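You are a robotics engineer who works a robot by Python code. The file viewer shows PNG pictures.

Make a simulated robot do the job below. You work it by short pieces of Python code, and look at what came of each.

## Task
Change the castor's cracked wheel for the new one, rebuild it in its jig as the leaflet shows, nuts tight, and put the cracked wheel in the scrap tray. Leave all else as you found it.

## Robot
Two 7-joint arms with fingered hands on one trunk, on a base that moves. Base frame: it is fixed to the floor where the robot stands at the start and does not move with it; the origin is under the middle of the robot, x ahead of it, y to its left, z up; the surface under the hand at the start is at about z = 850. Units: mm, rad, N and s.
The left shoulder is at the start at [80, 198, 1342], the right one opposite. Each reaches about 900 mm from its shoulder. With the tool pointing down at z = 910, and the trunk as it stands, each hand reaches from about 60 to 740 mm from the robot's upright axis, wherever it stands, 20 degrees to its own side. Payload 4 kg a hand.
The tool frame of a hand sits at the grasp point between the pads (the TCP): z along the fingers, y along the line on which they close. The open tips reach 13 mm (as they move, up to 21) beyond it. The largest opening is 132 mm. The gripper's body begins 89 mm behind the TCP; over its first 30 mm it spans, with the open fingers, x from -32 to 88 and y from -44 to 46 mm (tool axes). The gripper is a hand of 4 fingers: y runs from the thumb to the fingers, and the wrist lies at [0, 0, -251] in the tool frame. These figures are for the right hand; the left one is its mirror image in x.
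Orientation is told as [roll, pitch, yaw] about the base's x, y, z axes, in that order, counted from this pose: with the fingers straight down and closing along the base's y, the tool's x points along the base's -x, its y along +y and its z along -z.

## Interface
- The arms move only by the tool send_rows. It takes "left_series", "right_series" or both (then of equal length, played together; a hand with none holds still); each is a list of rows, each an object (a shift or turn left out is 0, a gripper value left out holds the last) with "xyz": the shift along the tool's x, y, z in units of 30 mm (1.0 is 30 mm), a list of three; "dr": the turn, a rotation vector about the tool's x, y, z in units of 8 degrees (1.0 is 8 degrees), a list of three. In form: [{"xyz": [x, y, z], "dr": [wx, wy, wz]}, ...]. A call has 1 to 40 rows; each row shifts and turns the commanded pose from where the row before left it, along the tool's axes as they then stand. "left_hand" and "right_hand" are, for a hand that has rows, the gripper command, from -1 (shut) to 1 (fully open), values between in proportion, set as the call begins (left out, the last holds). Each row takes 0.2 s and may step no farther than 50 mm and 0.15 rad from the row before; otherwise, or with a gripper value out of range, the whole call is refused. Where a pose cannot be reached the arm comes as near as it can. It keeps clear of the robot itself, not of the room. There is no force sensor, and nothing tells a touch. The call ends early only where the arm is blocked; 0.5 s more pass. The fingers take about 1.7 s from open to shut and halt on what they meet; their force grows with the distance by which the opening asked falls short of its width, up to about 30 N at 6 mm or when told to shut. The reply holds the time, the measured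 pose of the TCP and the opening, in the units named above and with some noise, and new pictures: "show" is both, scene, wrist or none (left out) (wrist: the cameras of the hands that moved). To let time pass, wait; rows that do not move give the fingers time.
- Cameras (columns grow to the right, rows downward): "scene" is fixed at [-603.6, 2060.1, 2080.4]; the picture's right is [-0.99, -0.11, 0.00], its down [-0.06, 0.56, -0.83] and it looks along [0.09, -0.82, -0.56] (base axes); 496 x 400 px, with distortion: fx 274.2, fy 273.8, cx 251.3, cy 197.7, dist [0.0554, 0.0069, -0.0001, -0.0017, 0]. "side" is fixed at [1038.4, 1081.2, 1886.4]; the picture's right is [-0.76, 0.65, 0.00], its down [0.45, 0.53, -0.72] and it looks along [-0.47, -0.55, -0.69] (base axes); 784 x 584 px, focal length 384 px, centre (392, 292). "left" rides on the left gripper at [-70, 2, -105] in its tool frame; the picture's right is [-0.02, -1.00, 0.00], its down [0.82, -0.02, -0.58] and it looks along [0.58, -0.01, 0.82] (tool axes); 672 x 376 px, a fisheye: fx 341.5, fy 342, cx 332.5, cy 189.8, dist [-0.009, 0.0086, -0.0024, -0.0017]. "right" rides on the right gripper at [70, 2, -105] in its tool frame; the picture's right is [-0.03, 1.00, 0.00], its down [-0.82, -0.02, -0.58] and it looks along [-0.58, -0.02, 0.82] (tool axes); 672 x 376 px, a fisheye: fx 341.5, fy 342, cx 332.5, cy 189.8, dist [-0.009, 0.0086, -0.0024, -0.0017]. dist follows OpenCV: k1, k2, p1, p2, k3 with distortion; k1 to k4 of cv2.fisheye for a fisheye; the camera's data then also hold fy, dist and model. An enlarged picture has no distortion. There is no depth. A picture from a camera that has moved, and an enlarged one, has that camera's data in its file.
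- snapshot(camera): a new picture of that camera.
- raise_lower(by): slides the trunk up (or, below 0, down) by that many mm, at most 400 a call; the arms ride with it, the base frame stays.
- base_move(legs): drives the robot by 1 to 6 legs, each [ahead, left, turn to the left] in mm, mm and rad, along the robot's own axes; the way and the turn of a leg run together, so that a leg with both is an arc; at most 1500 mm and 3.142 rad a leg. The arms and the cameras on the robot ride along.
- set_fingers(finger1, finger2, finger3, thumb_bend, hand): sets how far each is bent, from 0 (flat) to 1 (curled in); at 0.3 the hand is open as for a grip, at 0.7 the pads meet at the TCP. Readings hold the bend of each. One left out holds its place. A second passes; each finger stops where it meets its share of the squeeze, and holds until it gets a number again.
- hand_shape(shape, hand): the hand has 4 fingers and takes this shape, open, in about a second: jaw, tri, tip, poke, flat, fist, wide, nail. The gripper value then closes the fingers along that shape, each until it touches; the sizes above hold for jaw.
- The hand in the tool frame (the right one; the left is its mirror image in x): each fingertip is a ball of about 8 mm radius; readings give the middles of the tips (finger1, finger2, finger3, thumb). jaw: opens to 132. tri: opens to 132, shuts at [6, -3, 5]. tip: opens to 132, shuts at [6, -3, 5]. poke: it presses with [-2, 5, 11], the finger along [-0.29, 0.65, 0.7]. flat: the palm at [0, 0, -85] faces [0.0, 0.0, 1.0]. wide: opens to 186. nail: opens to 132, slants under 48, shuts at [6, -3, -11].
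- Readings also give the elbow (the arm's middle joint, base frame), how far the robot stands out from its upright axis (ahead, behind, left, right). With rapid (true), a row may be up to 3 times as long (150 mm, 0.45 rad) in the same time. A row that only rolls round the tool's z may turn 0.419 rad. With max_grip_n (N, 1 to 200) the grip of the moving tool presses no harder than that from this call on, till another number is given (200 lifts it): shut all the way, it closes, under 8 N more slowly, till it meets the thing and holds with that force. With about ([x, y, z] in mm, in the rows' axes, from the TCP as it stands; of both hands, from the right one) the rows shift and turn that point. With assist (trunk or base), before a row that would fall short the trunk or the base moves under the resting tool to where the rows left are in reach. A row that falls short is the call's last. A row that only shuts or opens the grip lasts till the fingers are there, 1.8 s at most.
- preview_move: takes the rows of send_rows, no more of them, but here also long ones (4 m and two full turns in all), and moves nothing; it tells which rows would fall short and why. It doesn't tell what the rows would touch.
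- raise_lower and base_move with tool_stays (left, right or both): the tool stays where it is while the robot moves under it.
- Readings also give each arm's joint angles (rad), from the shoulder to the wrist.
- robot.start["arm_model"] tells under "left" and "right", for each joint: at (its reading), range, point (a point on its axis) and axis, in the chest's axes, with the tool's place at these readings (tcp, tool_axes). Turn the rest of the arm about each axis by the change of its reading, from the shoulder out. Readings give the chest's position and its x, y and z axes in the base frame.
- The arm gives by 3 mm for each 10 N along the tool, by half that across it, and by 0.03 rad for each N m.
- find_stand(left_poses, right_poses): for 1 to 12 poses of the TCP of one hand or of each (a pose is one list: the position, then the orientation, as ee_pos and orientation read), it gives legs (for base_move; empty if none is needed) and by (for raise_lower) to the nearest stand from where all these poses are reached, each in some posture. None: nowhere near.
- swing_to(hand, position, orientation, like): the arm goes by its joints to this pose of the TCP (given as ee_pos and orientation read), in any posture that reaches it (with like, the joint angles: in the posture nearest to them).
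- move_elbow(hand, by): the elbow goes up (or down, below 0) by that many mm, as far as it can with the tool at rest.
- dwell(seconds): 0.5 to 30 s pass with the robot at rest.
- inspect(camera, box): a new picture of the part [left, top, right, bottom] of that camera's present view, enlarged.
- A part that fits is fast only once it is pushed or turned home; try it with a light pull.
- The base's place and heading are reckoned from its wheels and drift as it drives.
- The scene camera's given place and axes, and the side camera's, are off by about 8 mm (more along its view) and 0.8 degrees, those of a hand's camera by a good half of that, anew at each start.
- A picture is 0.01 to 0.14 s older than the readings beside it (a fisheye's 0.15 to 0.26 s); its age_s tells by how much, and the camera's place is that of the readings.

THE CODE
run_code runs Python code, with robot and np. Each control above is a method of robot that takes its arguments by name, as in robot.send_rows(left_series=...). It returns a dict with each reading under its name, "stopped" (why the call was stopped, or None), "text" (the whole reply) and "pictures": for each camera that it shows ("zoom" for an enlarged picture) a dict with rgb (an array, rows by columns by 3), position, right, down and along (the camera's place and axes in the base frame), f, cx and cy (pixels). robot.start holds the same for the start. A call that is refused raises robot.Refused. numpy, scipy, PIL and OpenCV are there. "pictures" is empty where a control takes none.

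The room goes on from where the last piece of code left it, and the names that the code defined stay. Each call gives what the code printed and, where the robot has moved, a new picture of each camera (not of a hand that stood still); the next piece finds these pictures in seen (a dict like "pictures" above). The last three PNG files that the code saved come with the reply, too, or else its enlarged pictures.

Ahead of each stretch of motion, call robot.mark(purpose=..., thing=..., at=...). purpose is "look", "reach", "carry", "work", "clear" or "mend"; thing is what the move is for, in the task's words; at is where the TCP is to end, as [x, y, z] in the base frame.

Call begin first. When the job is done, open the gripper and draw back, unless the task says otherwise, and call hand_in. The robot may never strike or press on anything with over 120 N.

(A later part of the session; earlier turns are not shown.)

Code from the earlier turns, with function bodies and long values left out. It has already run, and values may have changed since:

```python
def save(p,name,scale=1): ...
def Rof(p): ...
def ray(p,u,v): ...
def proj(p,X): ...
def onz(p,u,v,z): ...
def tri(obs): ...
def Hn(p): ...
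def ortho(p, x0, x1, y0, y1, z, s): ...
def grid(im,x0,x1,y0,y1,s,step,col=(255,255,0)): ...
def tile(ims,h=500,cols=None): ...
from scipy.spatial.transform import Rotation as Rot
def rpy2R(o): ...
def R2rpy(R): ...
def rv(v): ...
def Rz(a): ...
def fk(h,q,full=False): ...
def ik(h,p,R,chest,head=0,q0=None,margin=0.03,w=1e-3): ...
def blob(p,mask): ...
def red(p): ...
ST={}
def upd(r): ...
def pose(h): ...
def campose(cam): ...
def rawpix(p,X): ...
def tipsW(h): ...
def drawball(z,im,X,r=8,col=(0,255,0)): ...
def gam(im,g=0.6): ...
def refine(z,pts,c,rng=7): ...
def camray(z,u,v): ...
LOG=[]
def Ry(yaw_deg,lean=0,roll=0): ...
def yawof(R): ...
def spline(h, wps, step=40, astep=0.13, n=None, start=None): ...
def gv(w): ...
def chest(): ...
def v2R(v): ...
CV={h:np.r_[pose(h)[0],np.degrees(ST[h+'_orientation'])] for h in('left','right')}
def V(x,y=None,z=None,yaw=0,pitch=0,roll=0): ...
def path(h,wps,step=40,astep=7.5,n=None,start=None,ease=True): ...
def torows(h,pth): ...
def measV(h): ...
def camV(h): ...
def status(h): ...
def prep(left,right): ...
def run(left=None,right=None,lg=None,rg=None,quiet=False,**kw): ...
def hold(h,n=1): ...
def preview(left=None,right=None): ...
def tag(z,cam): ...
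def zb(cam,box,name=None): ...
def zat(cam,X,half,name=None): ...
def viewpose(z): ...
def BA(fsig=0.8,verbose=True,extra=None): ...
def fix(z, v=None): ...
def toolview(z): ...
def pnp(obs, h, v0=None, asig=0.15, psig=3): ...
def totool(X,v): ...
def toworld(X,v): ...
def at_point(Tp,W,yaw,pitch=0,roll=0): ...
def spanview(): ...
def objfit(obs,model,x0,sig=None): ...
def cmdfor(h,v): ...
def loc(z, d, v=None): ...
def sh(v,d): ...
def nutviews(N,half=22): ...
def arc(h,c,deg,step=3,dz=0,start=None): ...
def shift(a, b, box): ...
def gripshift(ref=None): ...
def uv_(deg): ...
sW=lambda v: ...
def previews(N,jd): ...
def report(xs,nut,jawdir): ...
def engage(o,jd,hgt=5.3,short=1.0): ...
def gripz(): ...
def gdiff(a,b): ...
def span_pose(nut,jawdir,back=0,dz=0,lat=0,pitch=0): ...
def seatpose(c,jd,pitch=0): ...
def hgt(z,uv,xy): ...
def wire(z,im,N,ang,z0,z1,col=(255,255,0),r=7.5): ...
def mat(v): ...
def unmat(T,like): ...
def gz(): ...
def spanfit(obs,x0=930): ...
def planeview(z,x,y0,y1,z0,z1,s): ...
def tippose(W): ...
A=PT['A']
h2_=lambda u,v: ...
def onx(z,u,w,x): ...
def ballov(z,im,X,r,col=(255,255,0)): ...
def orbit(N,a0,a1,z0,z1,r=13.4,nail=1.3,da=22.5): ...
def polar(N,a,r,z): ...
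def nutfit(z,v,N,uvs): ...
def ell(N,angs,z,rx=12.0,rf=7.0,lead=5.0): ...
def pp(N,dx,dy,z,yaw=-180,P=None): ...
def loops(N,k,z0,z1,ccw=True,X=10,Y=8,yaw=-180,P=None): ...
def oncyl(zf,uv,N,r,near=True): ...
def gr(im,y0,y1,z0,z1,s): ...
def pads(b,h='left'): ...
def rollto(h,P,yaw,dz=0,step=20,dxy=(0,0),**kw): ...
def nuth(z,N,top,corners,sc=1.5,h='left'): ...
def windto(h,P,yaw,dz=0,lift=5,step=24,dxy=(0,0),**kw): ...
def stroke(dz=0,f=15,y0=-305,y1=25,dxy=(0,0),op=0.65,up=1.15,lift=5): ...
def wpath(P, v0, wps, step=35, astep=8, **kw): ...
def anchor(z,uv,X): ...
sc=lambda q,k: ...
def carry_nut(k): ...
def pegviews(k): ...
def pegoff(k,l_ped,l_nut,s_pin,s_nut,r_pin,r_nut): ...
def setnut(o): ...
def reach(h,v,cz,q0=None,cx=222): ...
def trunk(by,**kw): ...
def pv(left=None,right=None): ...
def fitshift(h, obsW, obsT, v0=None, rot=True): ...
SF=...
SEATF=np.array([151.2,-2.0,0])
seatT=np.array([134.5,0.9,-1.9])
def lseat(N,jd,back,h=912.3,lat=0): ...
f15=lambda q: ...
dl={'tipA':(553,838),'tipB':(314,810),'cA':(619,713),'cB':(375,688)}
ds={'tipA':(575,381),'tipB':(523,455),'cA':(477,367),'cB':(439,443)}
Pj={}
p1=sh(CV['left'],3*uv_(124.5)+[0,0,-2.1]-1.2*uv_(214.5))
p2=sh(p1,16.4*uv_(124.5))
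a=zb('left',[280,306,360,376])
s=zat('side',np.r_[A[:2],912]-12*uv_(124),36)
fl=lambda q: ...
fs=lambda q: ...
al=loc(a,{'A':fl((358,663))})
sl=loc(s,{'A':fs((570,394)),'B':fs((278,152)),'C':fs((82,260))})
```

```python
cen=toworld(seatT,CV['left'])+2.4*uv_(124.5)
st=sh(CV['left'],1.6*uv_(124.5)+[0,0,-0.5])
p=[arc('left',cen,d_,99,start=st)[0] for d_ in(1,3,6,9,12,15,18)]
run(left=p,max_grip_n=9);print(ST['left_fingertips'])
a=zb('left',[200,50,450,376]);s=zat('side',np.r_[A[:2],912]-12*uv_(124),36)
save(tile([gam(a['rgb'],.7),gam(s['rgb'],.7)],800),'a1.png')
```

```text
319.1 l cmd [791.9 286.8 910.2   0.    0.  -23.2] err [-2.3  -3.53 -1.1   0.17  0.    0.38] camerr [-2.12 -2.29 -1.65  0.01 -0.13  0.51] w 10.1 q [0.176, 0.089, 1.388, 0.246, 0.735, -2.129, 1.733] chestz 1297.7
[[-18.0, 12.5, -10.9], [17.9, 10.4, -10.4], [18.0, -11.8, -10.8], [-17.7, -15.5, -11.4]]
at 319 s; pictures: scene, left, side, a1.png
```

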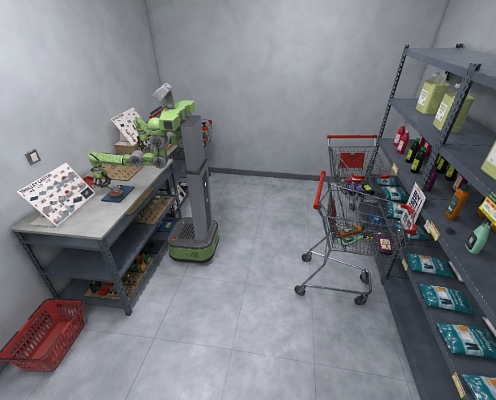

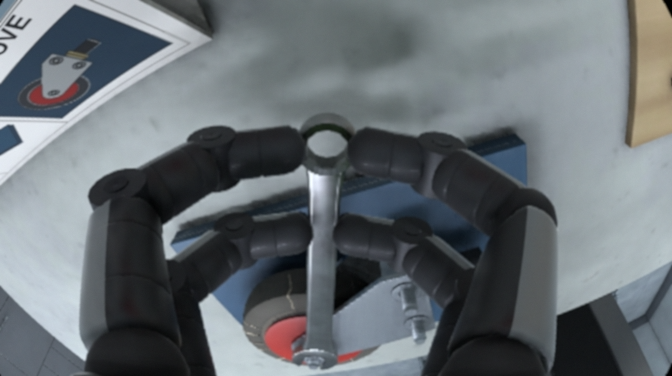

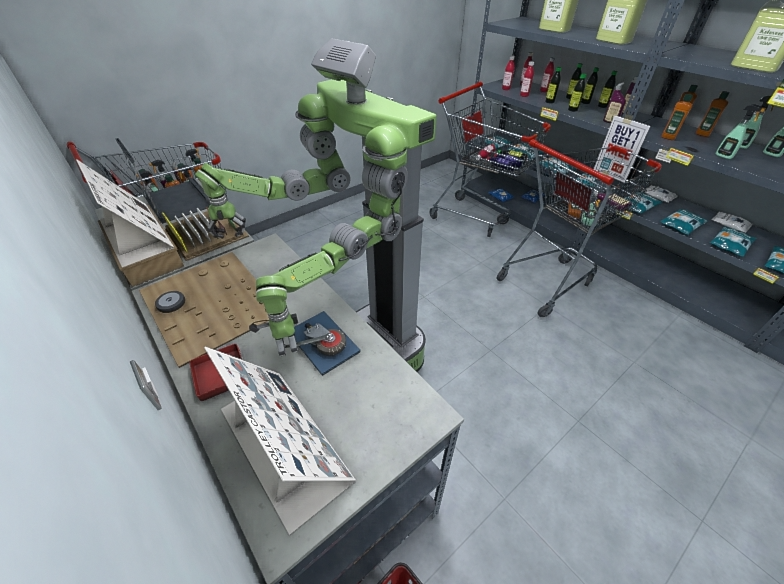

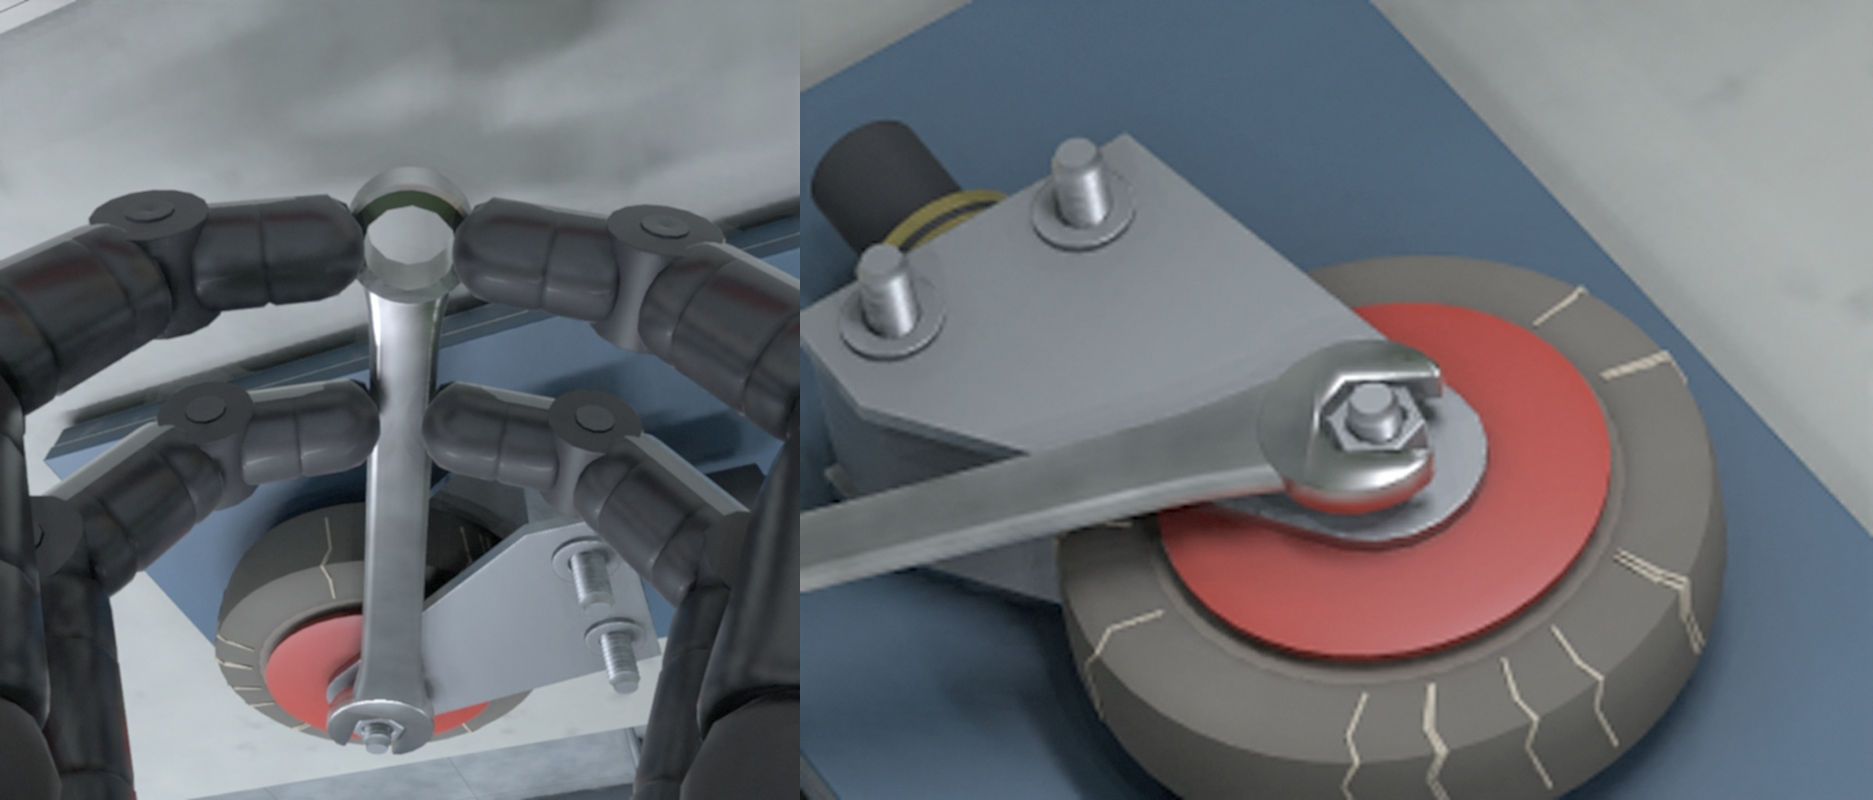

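```python
p=[arc('left',cen,d_,99,start=st)[0] for d_ in(20,23.5,27.5,32,37,42,47,52,57,62,66,68)]
if pv(p):
    run(left=p);print(ST['left_fingertips'])
    a=zb('left',[280,306,360,376]);s=zat('side',np.r_[A[:2],912]-12*uv_(124),36)
    save(tile([gam(a['rgb'],.7),gam(s['rgb'],.7)],800),'a1.png')
```

```text
every row is in reach
321.8 l cmd [789.3 401.1 910.2   0.    0.   26.8] err [-0.82 -1.84 -0.3   0.06  0.06  0.4 ] camerr [-0.56 -1.1  -0.64  0.1  -0.03  0.51] w 10.3 q [0.394, 0.279, 1.201, 0.225, 0.719, -2.105, 2.375] chestz 1298.3
[[-18.0, 12.5, -10.9], [17.9, 10.4, -10.4], [18.0, -11.8, -10.8], [-17.7, -15.5, -11.4]]
at 322 s; pictures: scene, left, side, a1.png
```

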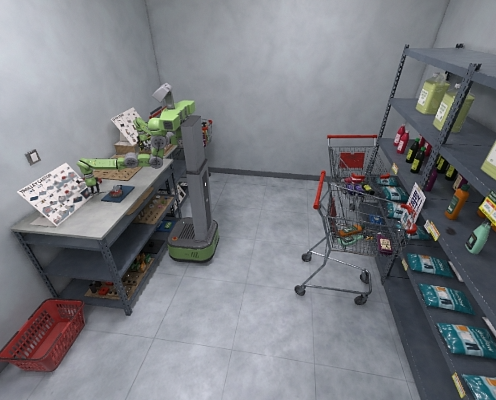

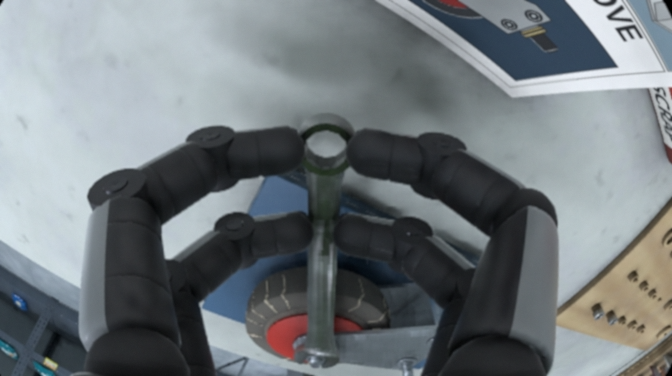

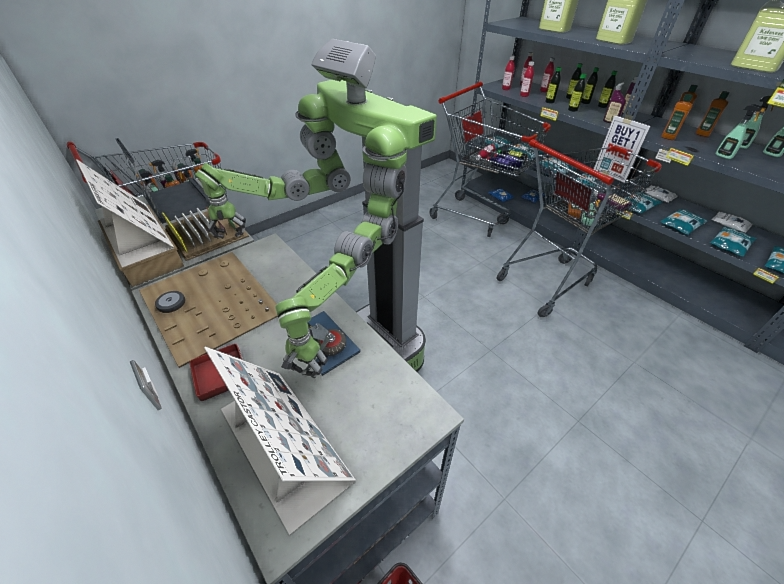

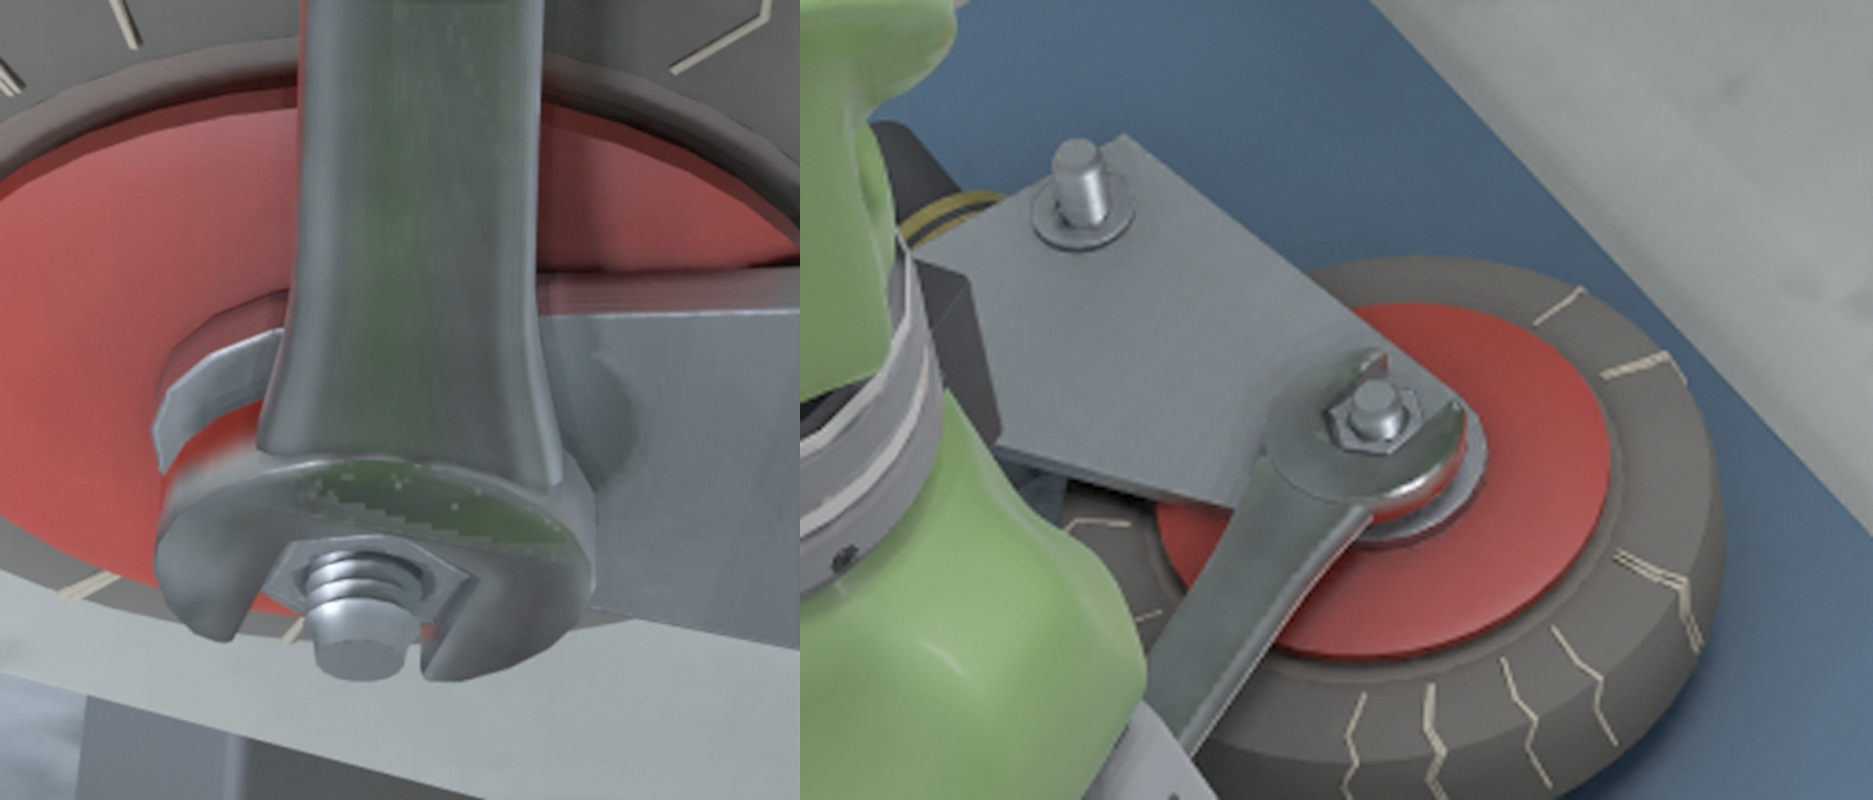

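```python
c=CV['left'];jd=124.5+68
g=V(765,505,850.8,8)
p=[sh(c,-3*uv_(jd)),sh(c,-9*uv_(jd)+[0,0,0.5]),sh(c,-16*uv_(jd)+[0,0,2]),sh(c,-20*uv_(jd)+[0,0,9])]
p+=path('left',[V(800,440,925,20),V(775,495,900,10),sh(g,[0,0,12])],step=28,astep=5,start=p[-1])+[sh(g,[0,0,5]),sh(g,[0,0,1]),g]
print(np.round([toworld(seatT,q) for q in p]))
if pv(p):
    robot.mark(purpose='carry',thing='spanner',at=list(g[:3]))
    run(left=p,max_grip_n=6)
    a=zb('left',[200,50,450,376]);save(gam(a['rgb'],.7),'a1.png')
```

```text
[[672. 342. 912.]
 [678. 343. 913.]
 [684. 345. 914.]
 [688. 346. 921.]
 [684. 361. 924.]
 [674. 393. 927.]
 [663. 424. 923.]
 [652. 453. 914.]
 [641. 475. 899.]
 [634. 485. 877.]
 [632. 487. 865.]
 [632. 487. 858.]
 [632. 487. 854.]
 [632. 487. 853.]]
every row is in reach
325.1 l cmd [765.  505.  850.8   0.    0.    8. ] err [-3.4  -1.3  -0.8   0.17  0.06  0.65] camerr [-1.31 -2.32 -0.17  0.24  0.03  0.68] w 0.1 q [0.585, 0.45, 0.794, 0.365, 0.641, -1.965, 1.782] chestz 1298.4
at 325 s; pictures: scene, left, side, a1.png
```

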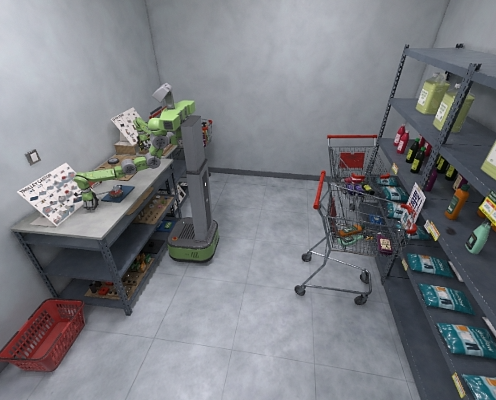

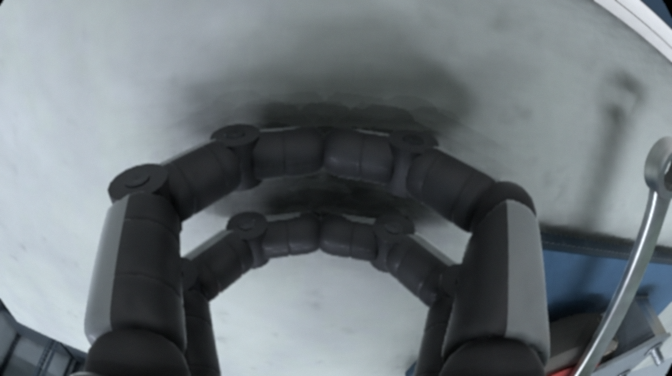

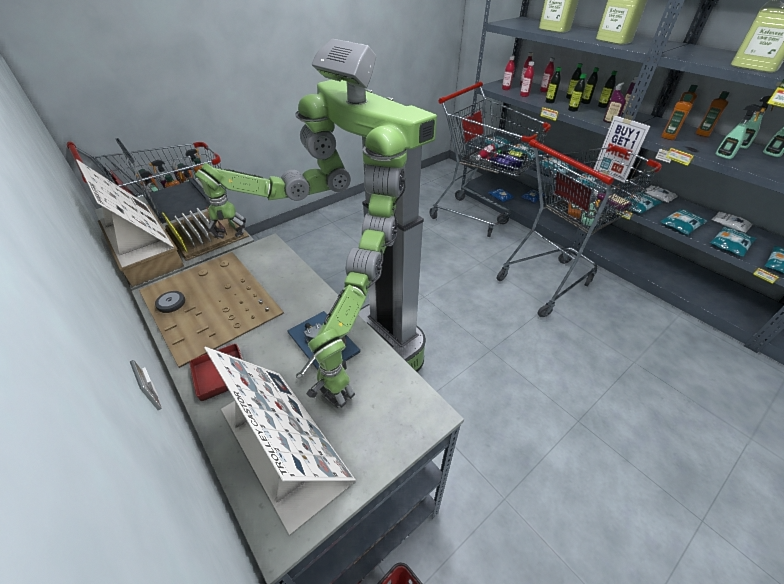

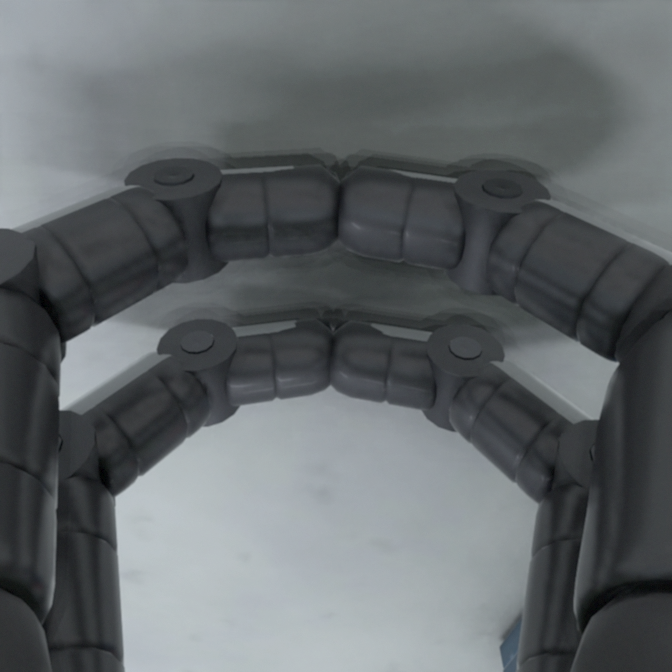

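```python
s=zat('side',[730,365,905],110);a=zb('left',[500,100,672,376]);s2=zat('side',np.r_[A[:2],912],36)
save(gam(s['rgb'],.7),'a1.png',1.6);save(gam(a['rgb'],.7),'a2.png',1.3);save(gam(s2['rgb'],.7),'a3.png')
```

```text
at 325 s; pictures: a1.png, a2.png, a3.png
```

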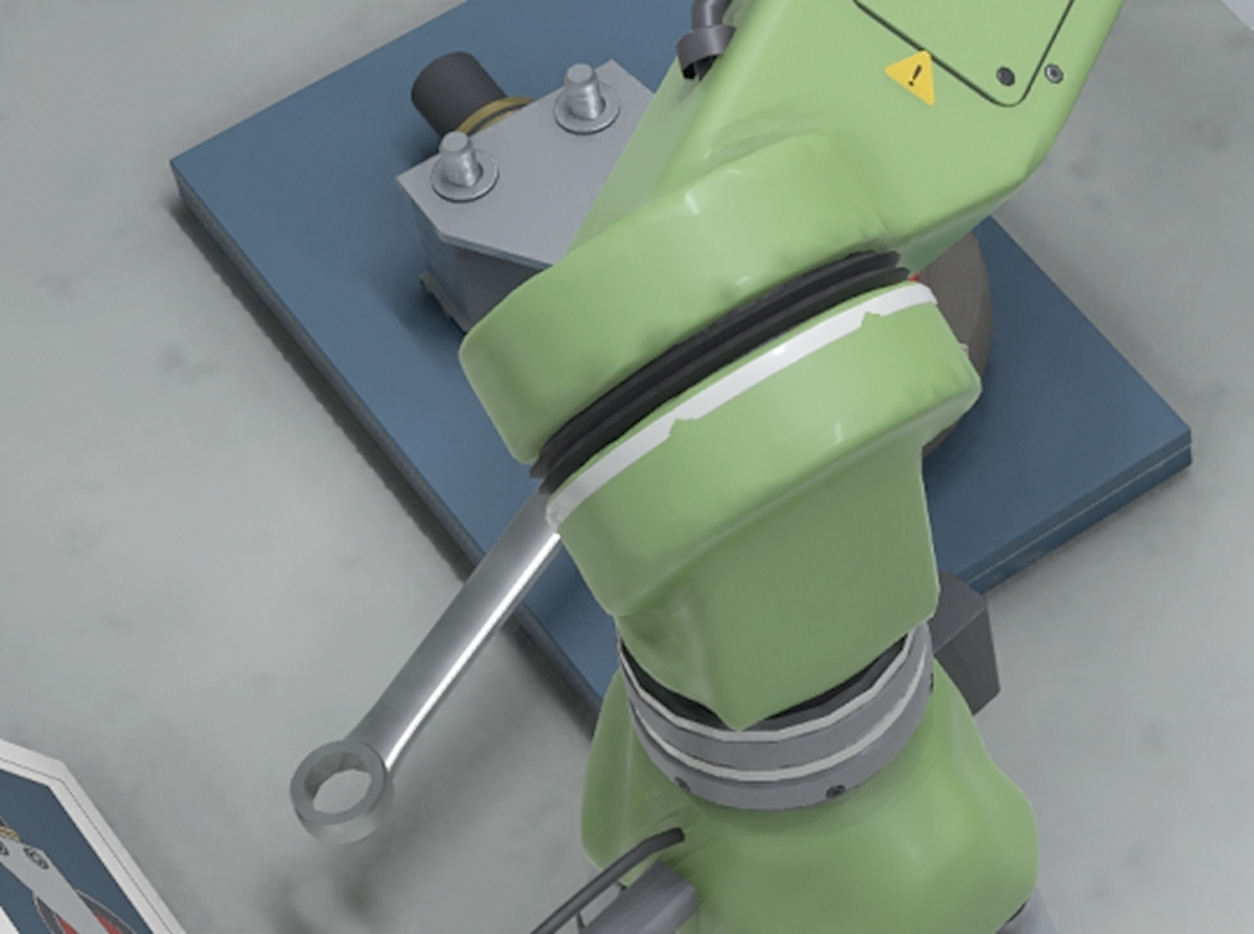

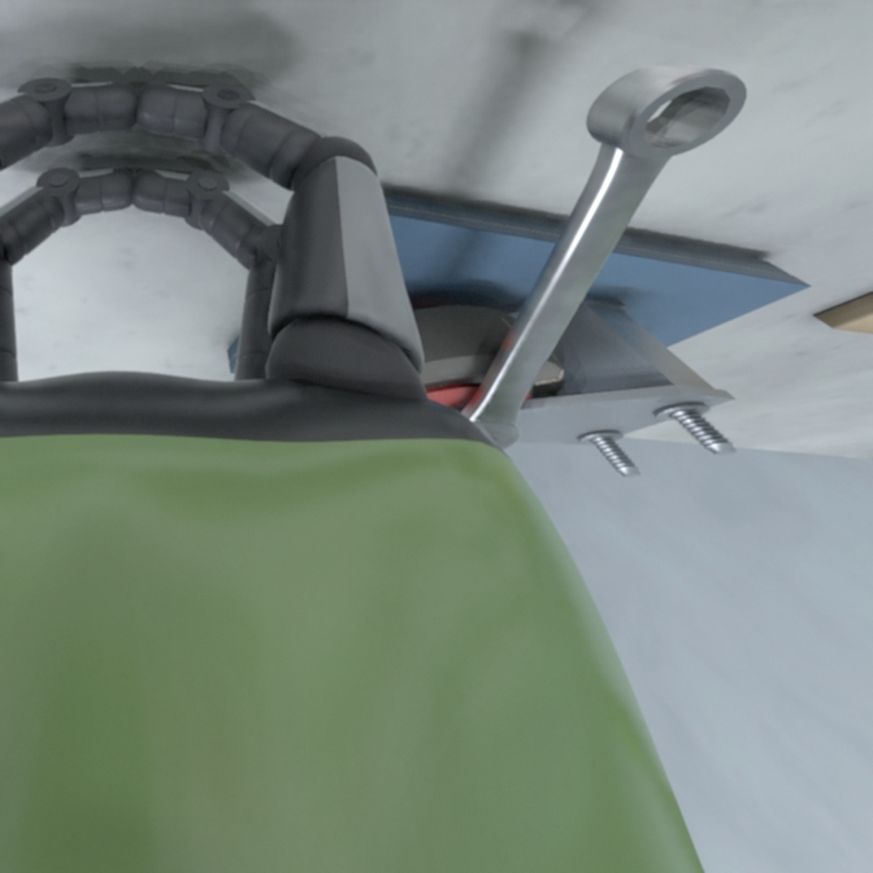

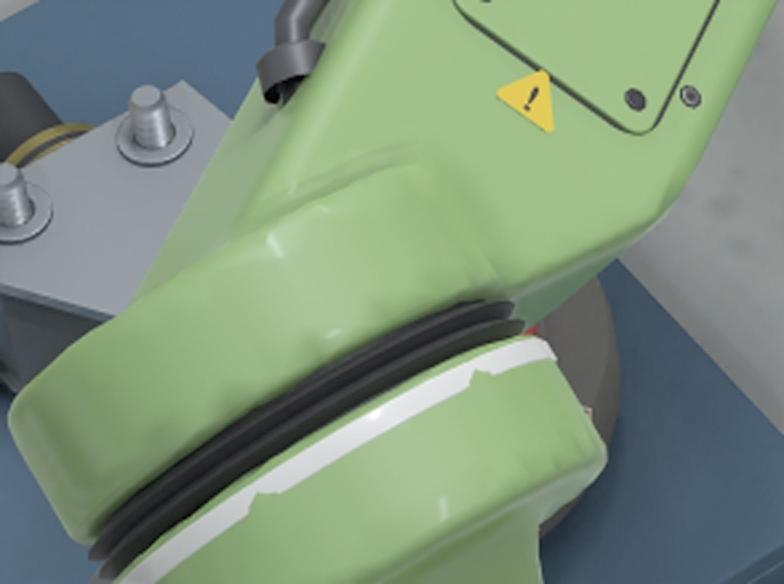

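```python
X,e=tri([(fix(s),*sc((340,785),1.6)),(fix(a),*sc((688,115),1.3))]);print(X,e,np.linalg.norm(X[:2]-A[:2]),np.degrees(np.arctan2(*(X-A)[1::-1])))
sf=fix(s);d=ray(sf,*sc((340,785),1.6))
for zz in(900,905,910,916,920):
    Y=onz(sf,*sc((340,785),1.6),zz);print(zz,Y.round(1),np.linalg.norm(Y-np.r_[A[:2],916]).round(1),np.degrees(np.arctan2(*(Y-A)[1::-1])).round(1))
print([l for l in LOG[-1].split('\n') if l.startswith(('left_f','left_b'))])
```

```text
[817.60360684 388.78145446 892.59917728] [np.float64(1.6506139443813972), np.float64(1.650613944381524)] 158.96934919426263 18.071938898050178
900 [817.6 393.7 900. ] 161.3 19.8
905 [818.7 397.2 905. ] 163.2 20.8
910 [819.8 400.7 910. ] 165.2 21.8
916 [821.2 404.9 916. ] 168.0 22.9
920 [822.1 407.7 920. ] 170.0 23.7
['left_bend: [0.76, 0.75, 0.76, 0.86]', 'left_fingertips: [[-18.2, 4.6, -11.5], [18.7, 5.9, -9.7], [17.7, -4.9, -10.6], [-18.5, -6.1, -10.4]]']
at 325 s; pictures: none, as the robot has not moved
```

```python
pa=onz(sf,*sc((385,738),1.6),894.5);pb=onz(sf,*sc((540,505),1.6),903);print(pa,pb,np.degrees(np.arctan2(*(pb-pa)[1::-1])))
RM=np.array([817,390,889.5]);hy=np.degrees(np.arctan2(*(pb-pa)[1::-1]))+180
gq=at_point([-18,0,-5.5],RM-[-1.3,-2,-0.4],hy,8);g=sh(gq,-22*v2R(gq)[:,2]);print(gq,g)
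c=CV['left']
p=[sh(c,[0,0,12])]+path('left',[V(770,490,905,10,1),V(790,425,922,17,5),g],step=28,astep=4,start=sh(c,[0,0,12]))
pv(p+[gq,sh(gq,20*uv_(8))])
```

```text
[802.43619351 385.75733459 894.5       ] [744.65021362 360.28437592 903.        ] -156.2113687116859
[801.28915784 384.50135621 886.95864144   0.           8.          23.78863129] [804.09083398 385.73637863 908.74453895   0.           8.          23.78863129]
every row is in reach
at 325 s; pictures: scene, side
```

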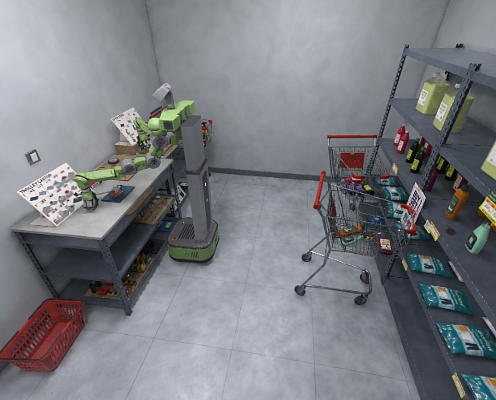

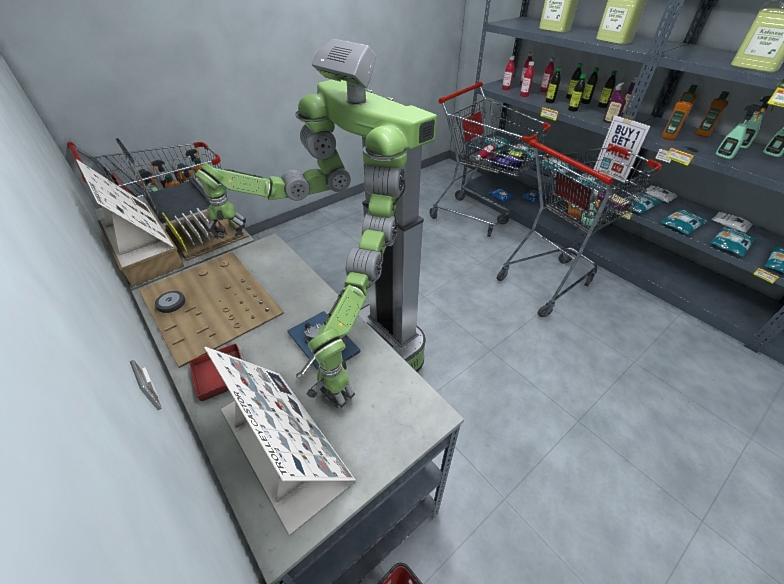

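```python
robot.mark(purpose='mend',thing='spanner',at=list(g[:3]))
run(left=p+[g,g],lg=gv(34))
a=zb('left',[200,50,450,376]);a2=zb('left',[270,286,370,376]);s=zat('side',[770,375,900],90)
save(gam(a['rgb'],.7),'a1.png',2);save(gam(s['rgb'],.7),'a2.png',1.5);save(gam(a2['rgb'],.7),'a3.png')
```

```text
327.5 l cmd [804.1 385.7 908.7   0.    8.   23.8] err [-1.19 -2.44 -0.04  0.29  0.02  0.45] camerr [ 0.15 -1.31 -0.04  0.26 -0.24  0.44] w 33.6 q [0.356, 0.562, 0.934, 0.113, 0.764, -2.173, 2.398] chestz 1302.7
at 328 s; pictures: scene, left, side, a1.png, a2.png, a3.png
```

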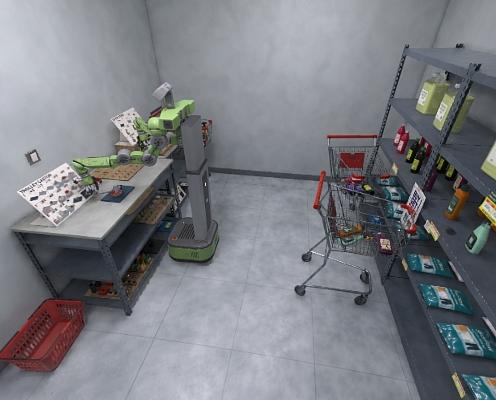

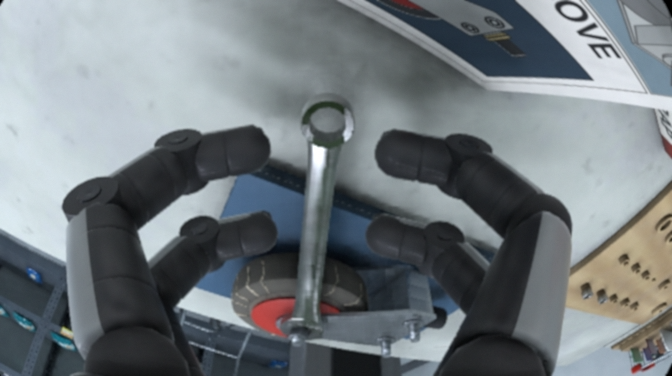

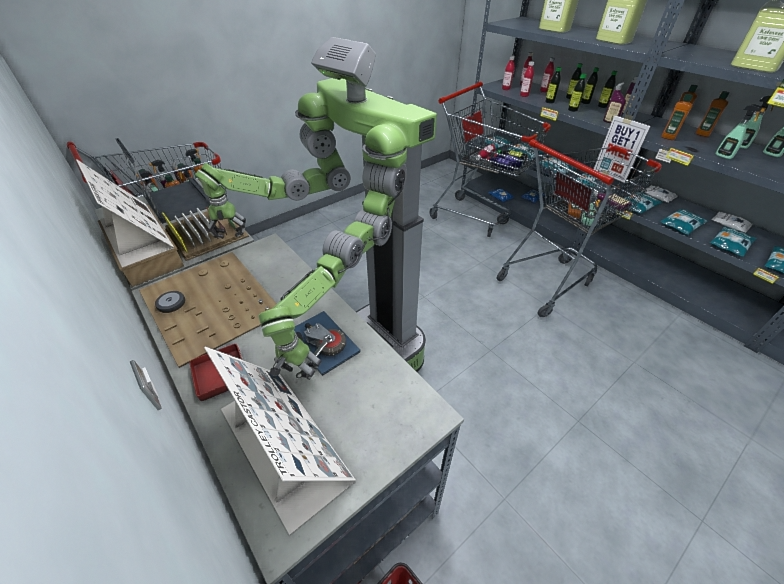

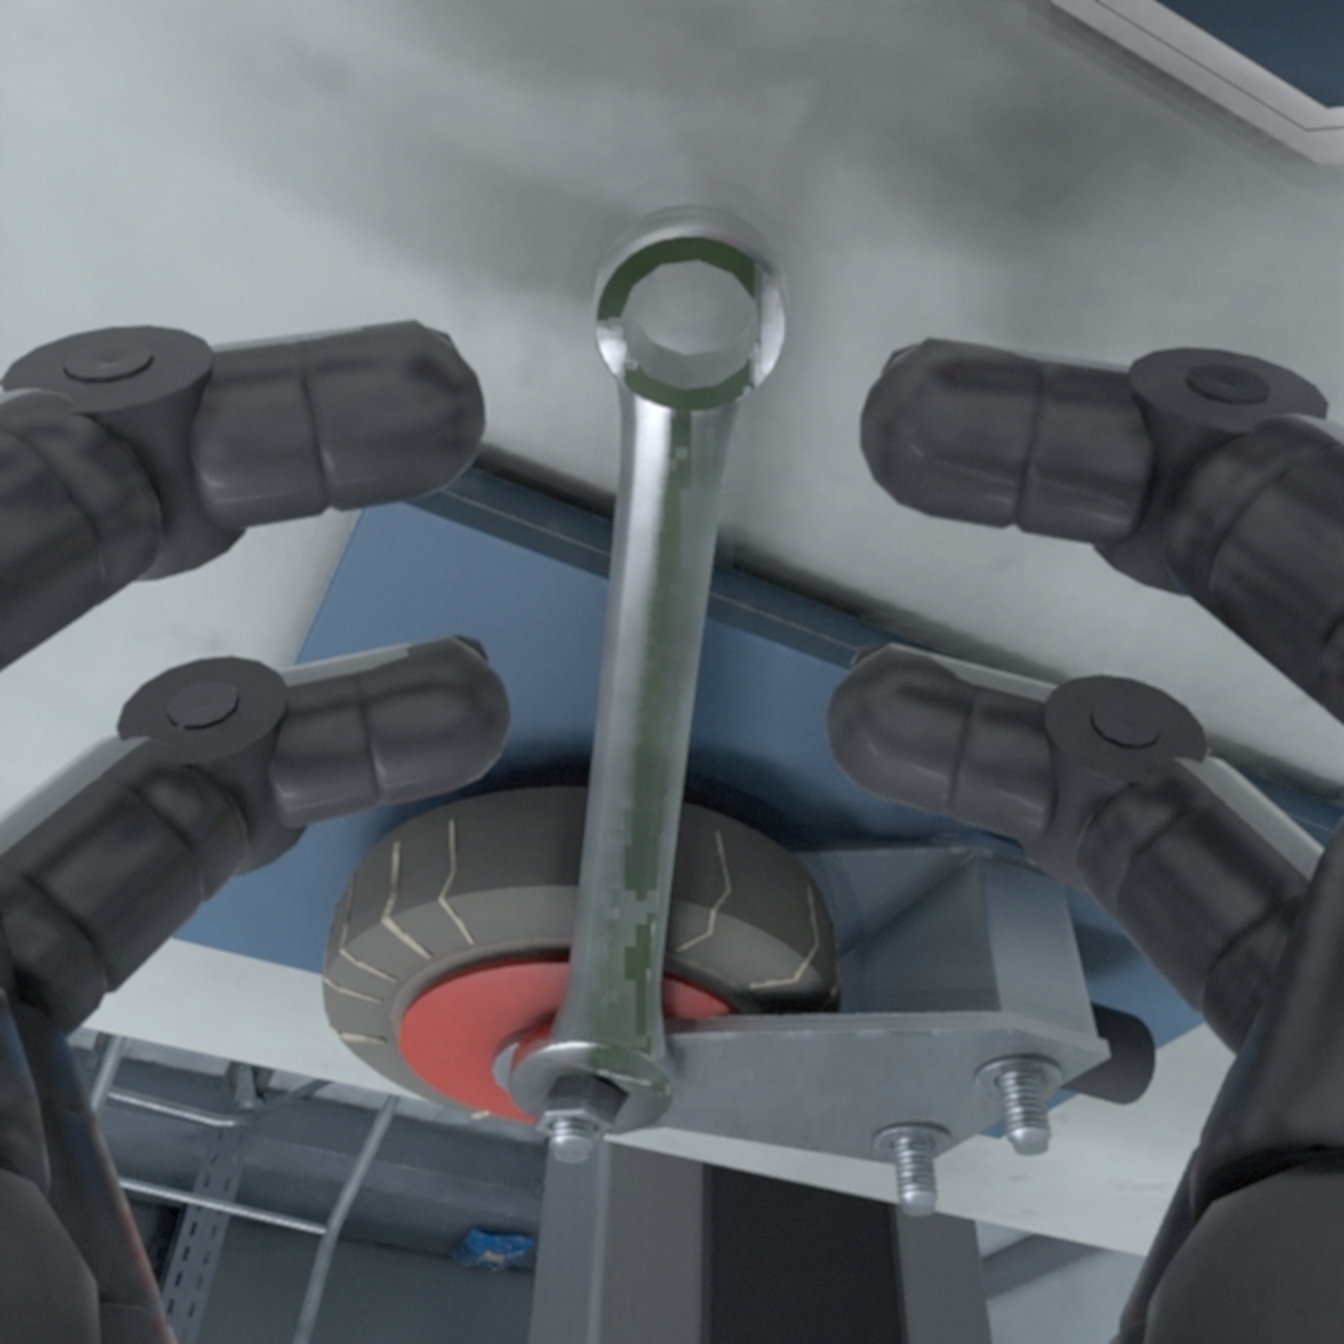

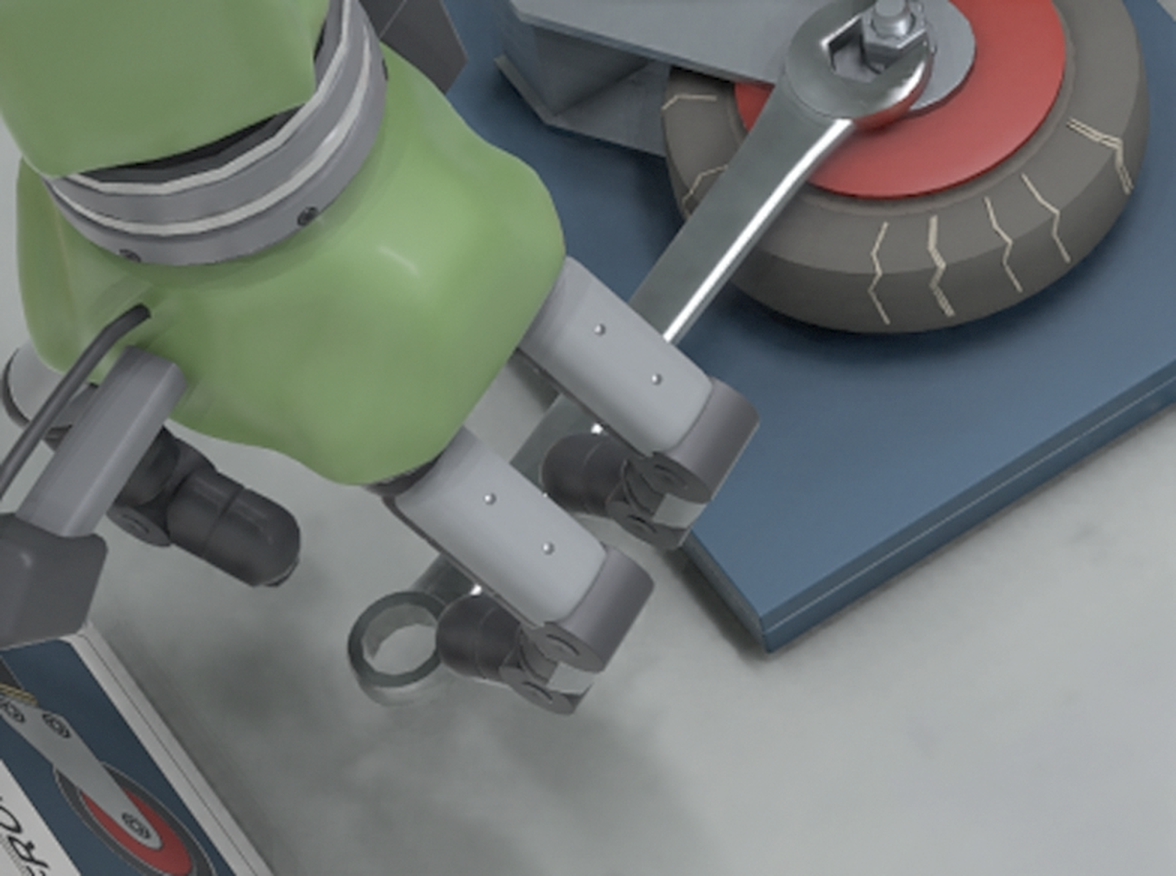

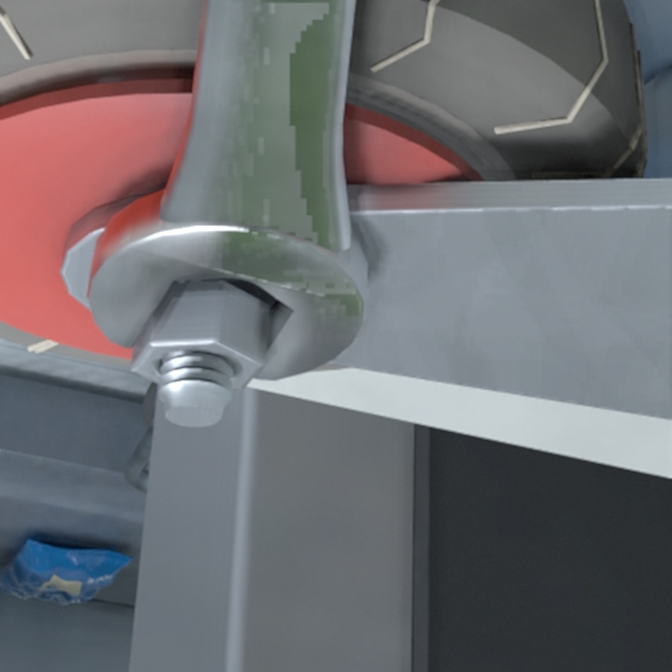

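```python
vl=pnp([(a,{'A':h2_(570,1154),'B':h2_(920,1208),'C':h2_(1032,1144)})],'left',psig=1.2)
sl=loc(s,{'A':f15((889,9))})
xs=objfit([(fix(a,vl),{'ring':h2_(690,323)}),(fix(a2,vl),{'cA':(293,306),'cB':(176,283)}),(sl,{'ring':f15((398,640)),'cA':f15((823,42))})],SF,np.r_[RM,0,-8,204])
Rs=Rot.from_euler('xyz',xs[3:],degrees=True).as_matrix()
for s_ in(0,36,151): print(s_,totool(xs[:3]+Rs@[s_,0,0],vl).round(2))
print('seat',(xs[:3]+Rs@SEATF-A).round(1))
```

```text
pnp [801.16 382.09 908.87   0.02   7.82  24.17] d [-2.93 -3.65  0.13  0.02 -0.18  0.38] res 0.27
 loc side [-0.1 -0.1  0.1] [ 0.01 -0.01  0.  ] res 0.0
obj [815.47 386.68 889.29   0.52  -7.83 199.13] res 1.6
0 [-17.46  -1.68  17.37]
36 [18.41  1.45 17.34]
151 [132.97  11.45  17.27]
seat [  6.8   0.  -10.2]
at 328 s; pictures: none, as the robot has not moved
```

```python
off=vl-CV['left'];g=at_point([-18,0,-5.6],xs[:3],xs[5]-180,-xs[4])-off;c=CV['left']
zt=v2R(g)[:,2]
p=[(c*.4+sh(g,-22*zt)*.6)+np.r_[3*zt,0,0,0],sh(g,-13*zt),sh(g,-7*zt),sh(g,-2*zt),g,g]
run(left=p)
a0=zb('left',[200,50,450,376])
run(left=hold('left'),lg=-1,max_grip_n=10);print(ST['left_fingertips'])
a=zb('left',[200,50,450,376]);s=zat('side',[770,375,900],90)
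save(tile([gam(a0['rgb'],.7),gam(a['rgb'],.7)],950),'a1.png');save(gam(s['rgb'],.7),'a2.png')
```

```text
328.9 l cmd [800.8 384.2 886.1  -0.    8.   18.8] err [-1.33 -2.13 -0.97  0.42  0.24  0.5 ] camerr [ 0.71 -3.12 -0.91  0.34  0.06  0.53] w 33.6 q [0.353, 0.531, 0.812, 0.284, 0.775, -2.206, 2.335] chestz 1301.5
330.4 l cmd [800.8 384.2 886.1  -0.    8.   18.8] err [-1.23 -2.03 -0.57  0.42  0.24  0.5 ] camerr [ 0.83 -3.05 -0.53  0.35  0.05  0.57] w 10.4 q [0.353, 0.532, 0.812, 0.283, 0.775, -2.206, 2.337] chestz 1301.5
[[-17.5, 13.7, -11.2], [18.5, 6.1, -11.6], [17.7, -11.6, -10.0], [-18.1, -17.7, -9.8]]
at 331 s; pictures: scene, left, side, a1.png, a2.png
```

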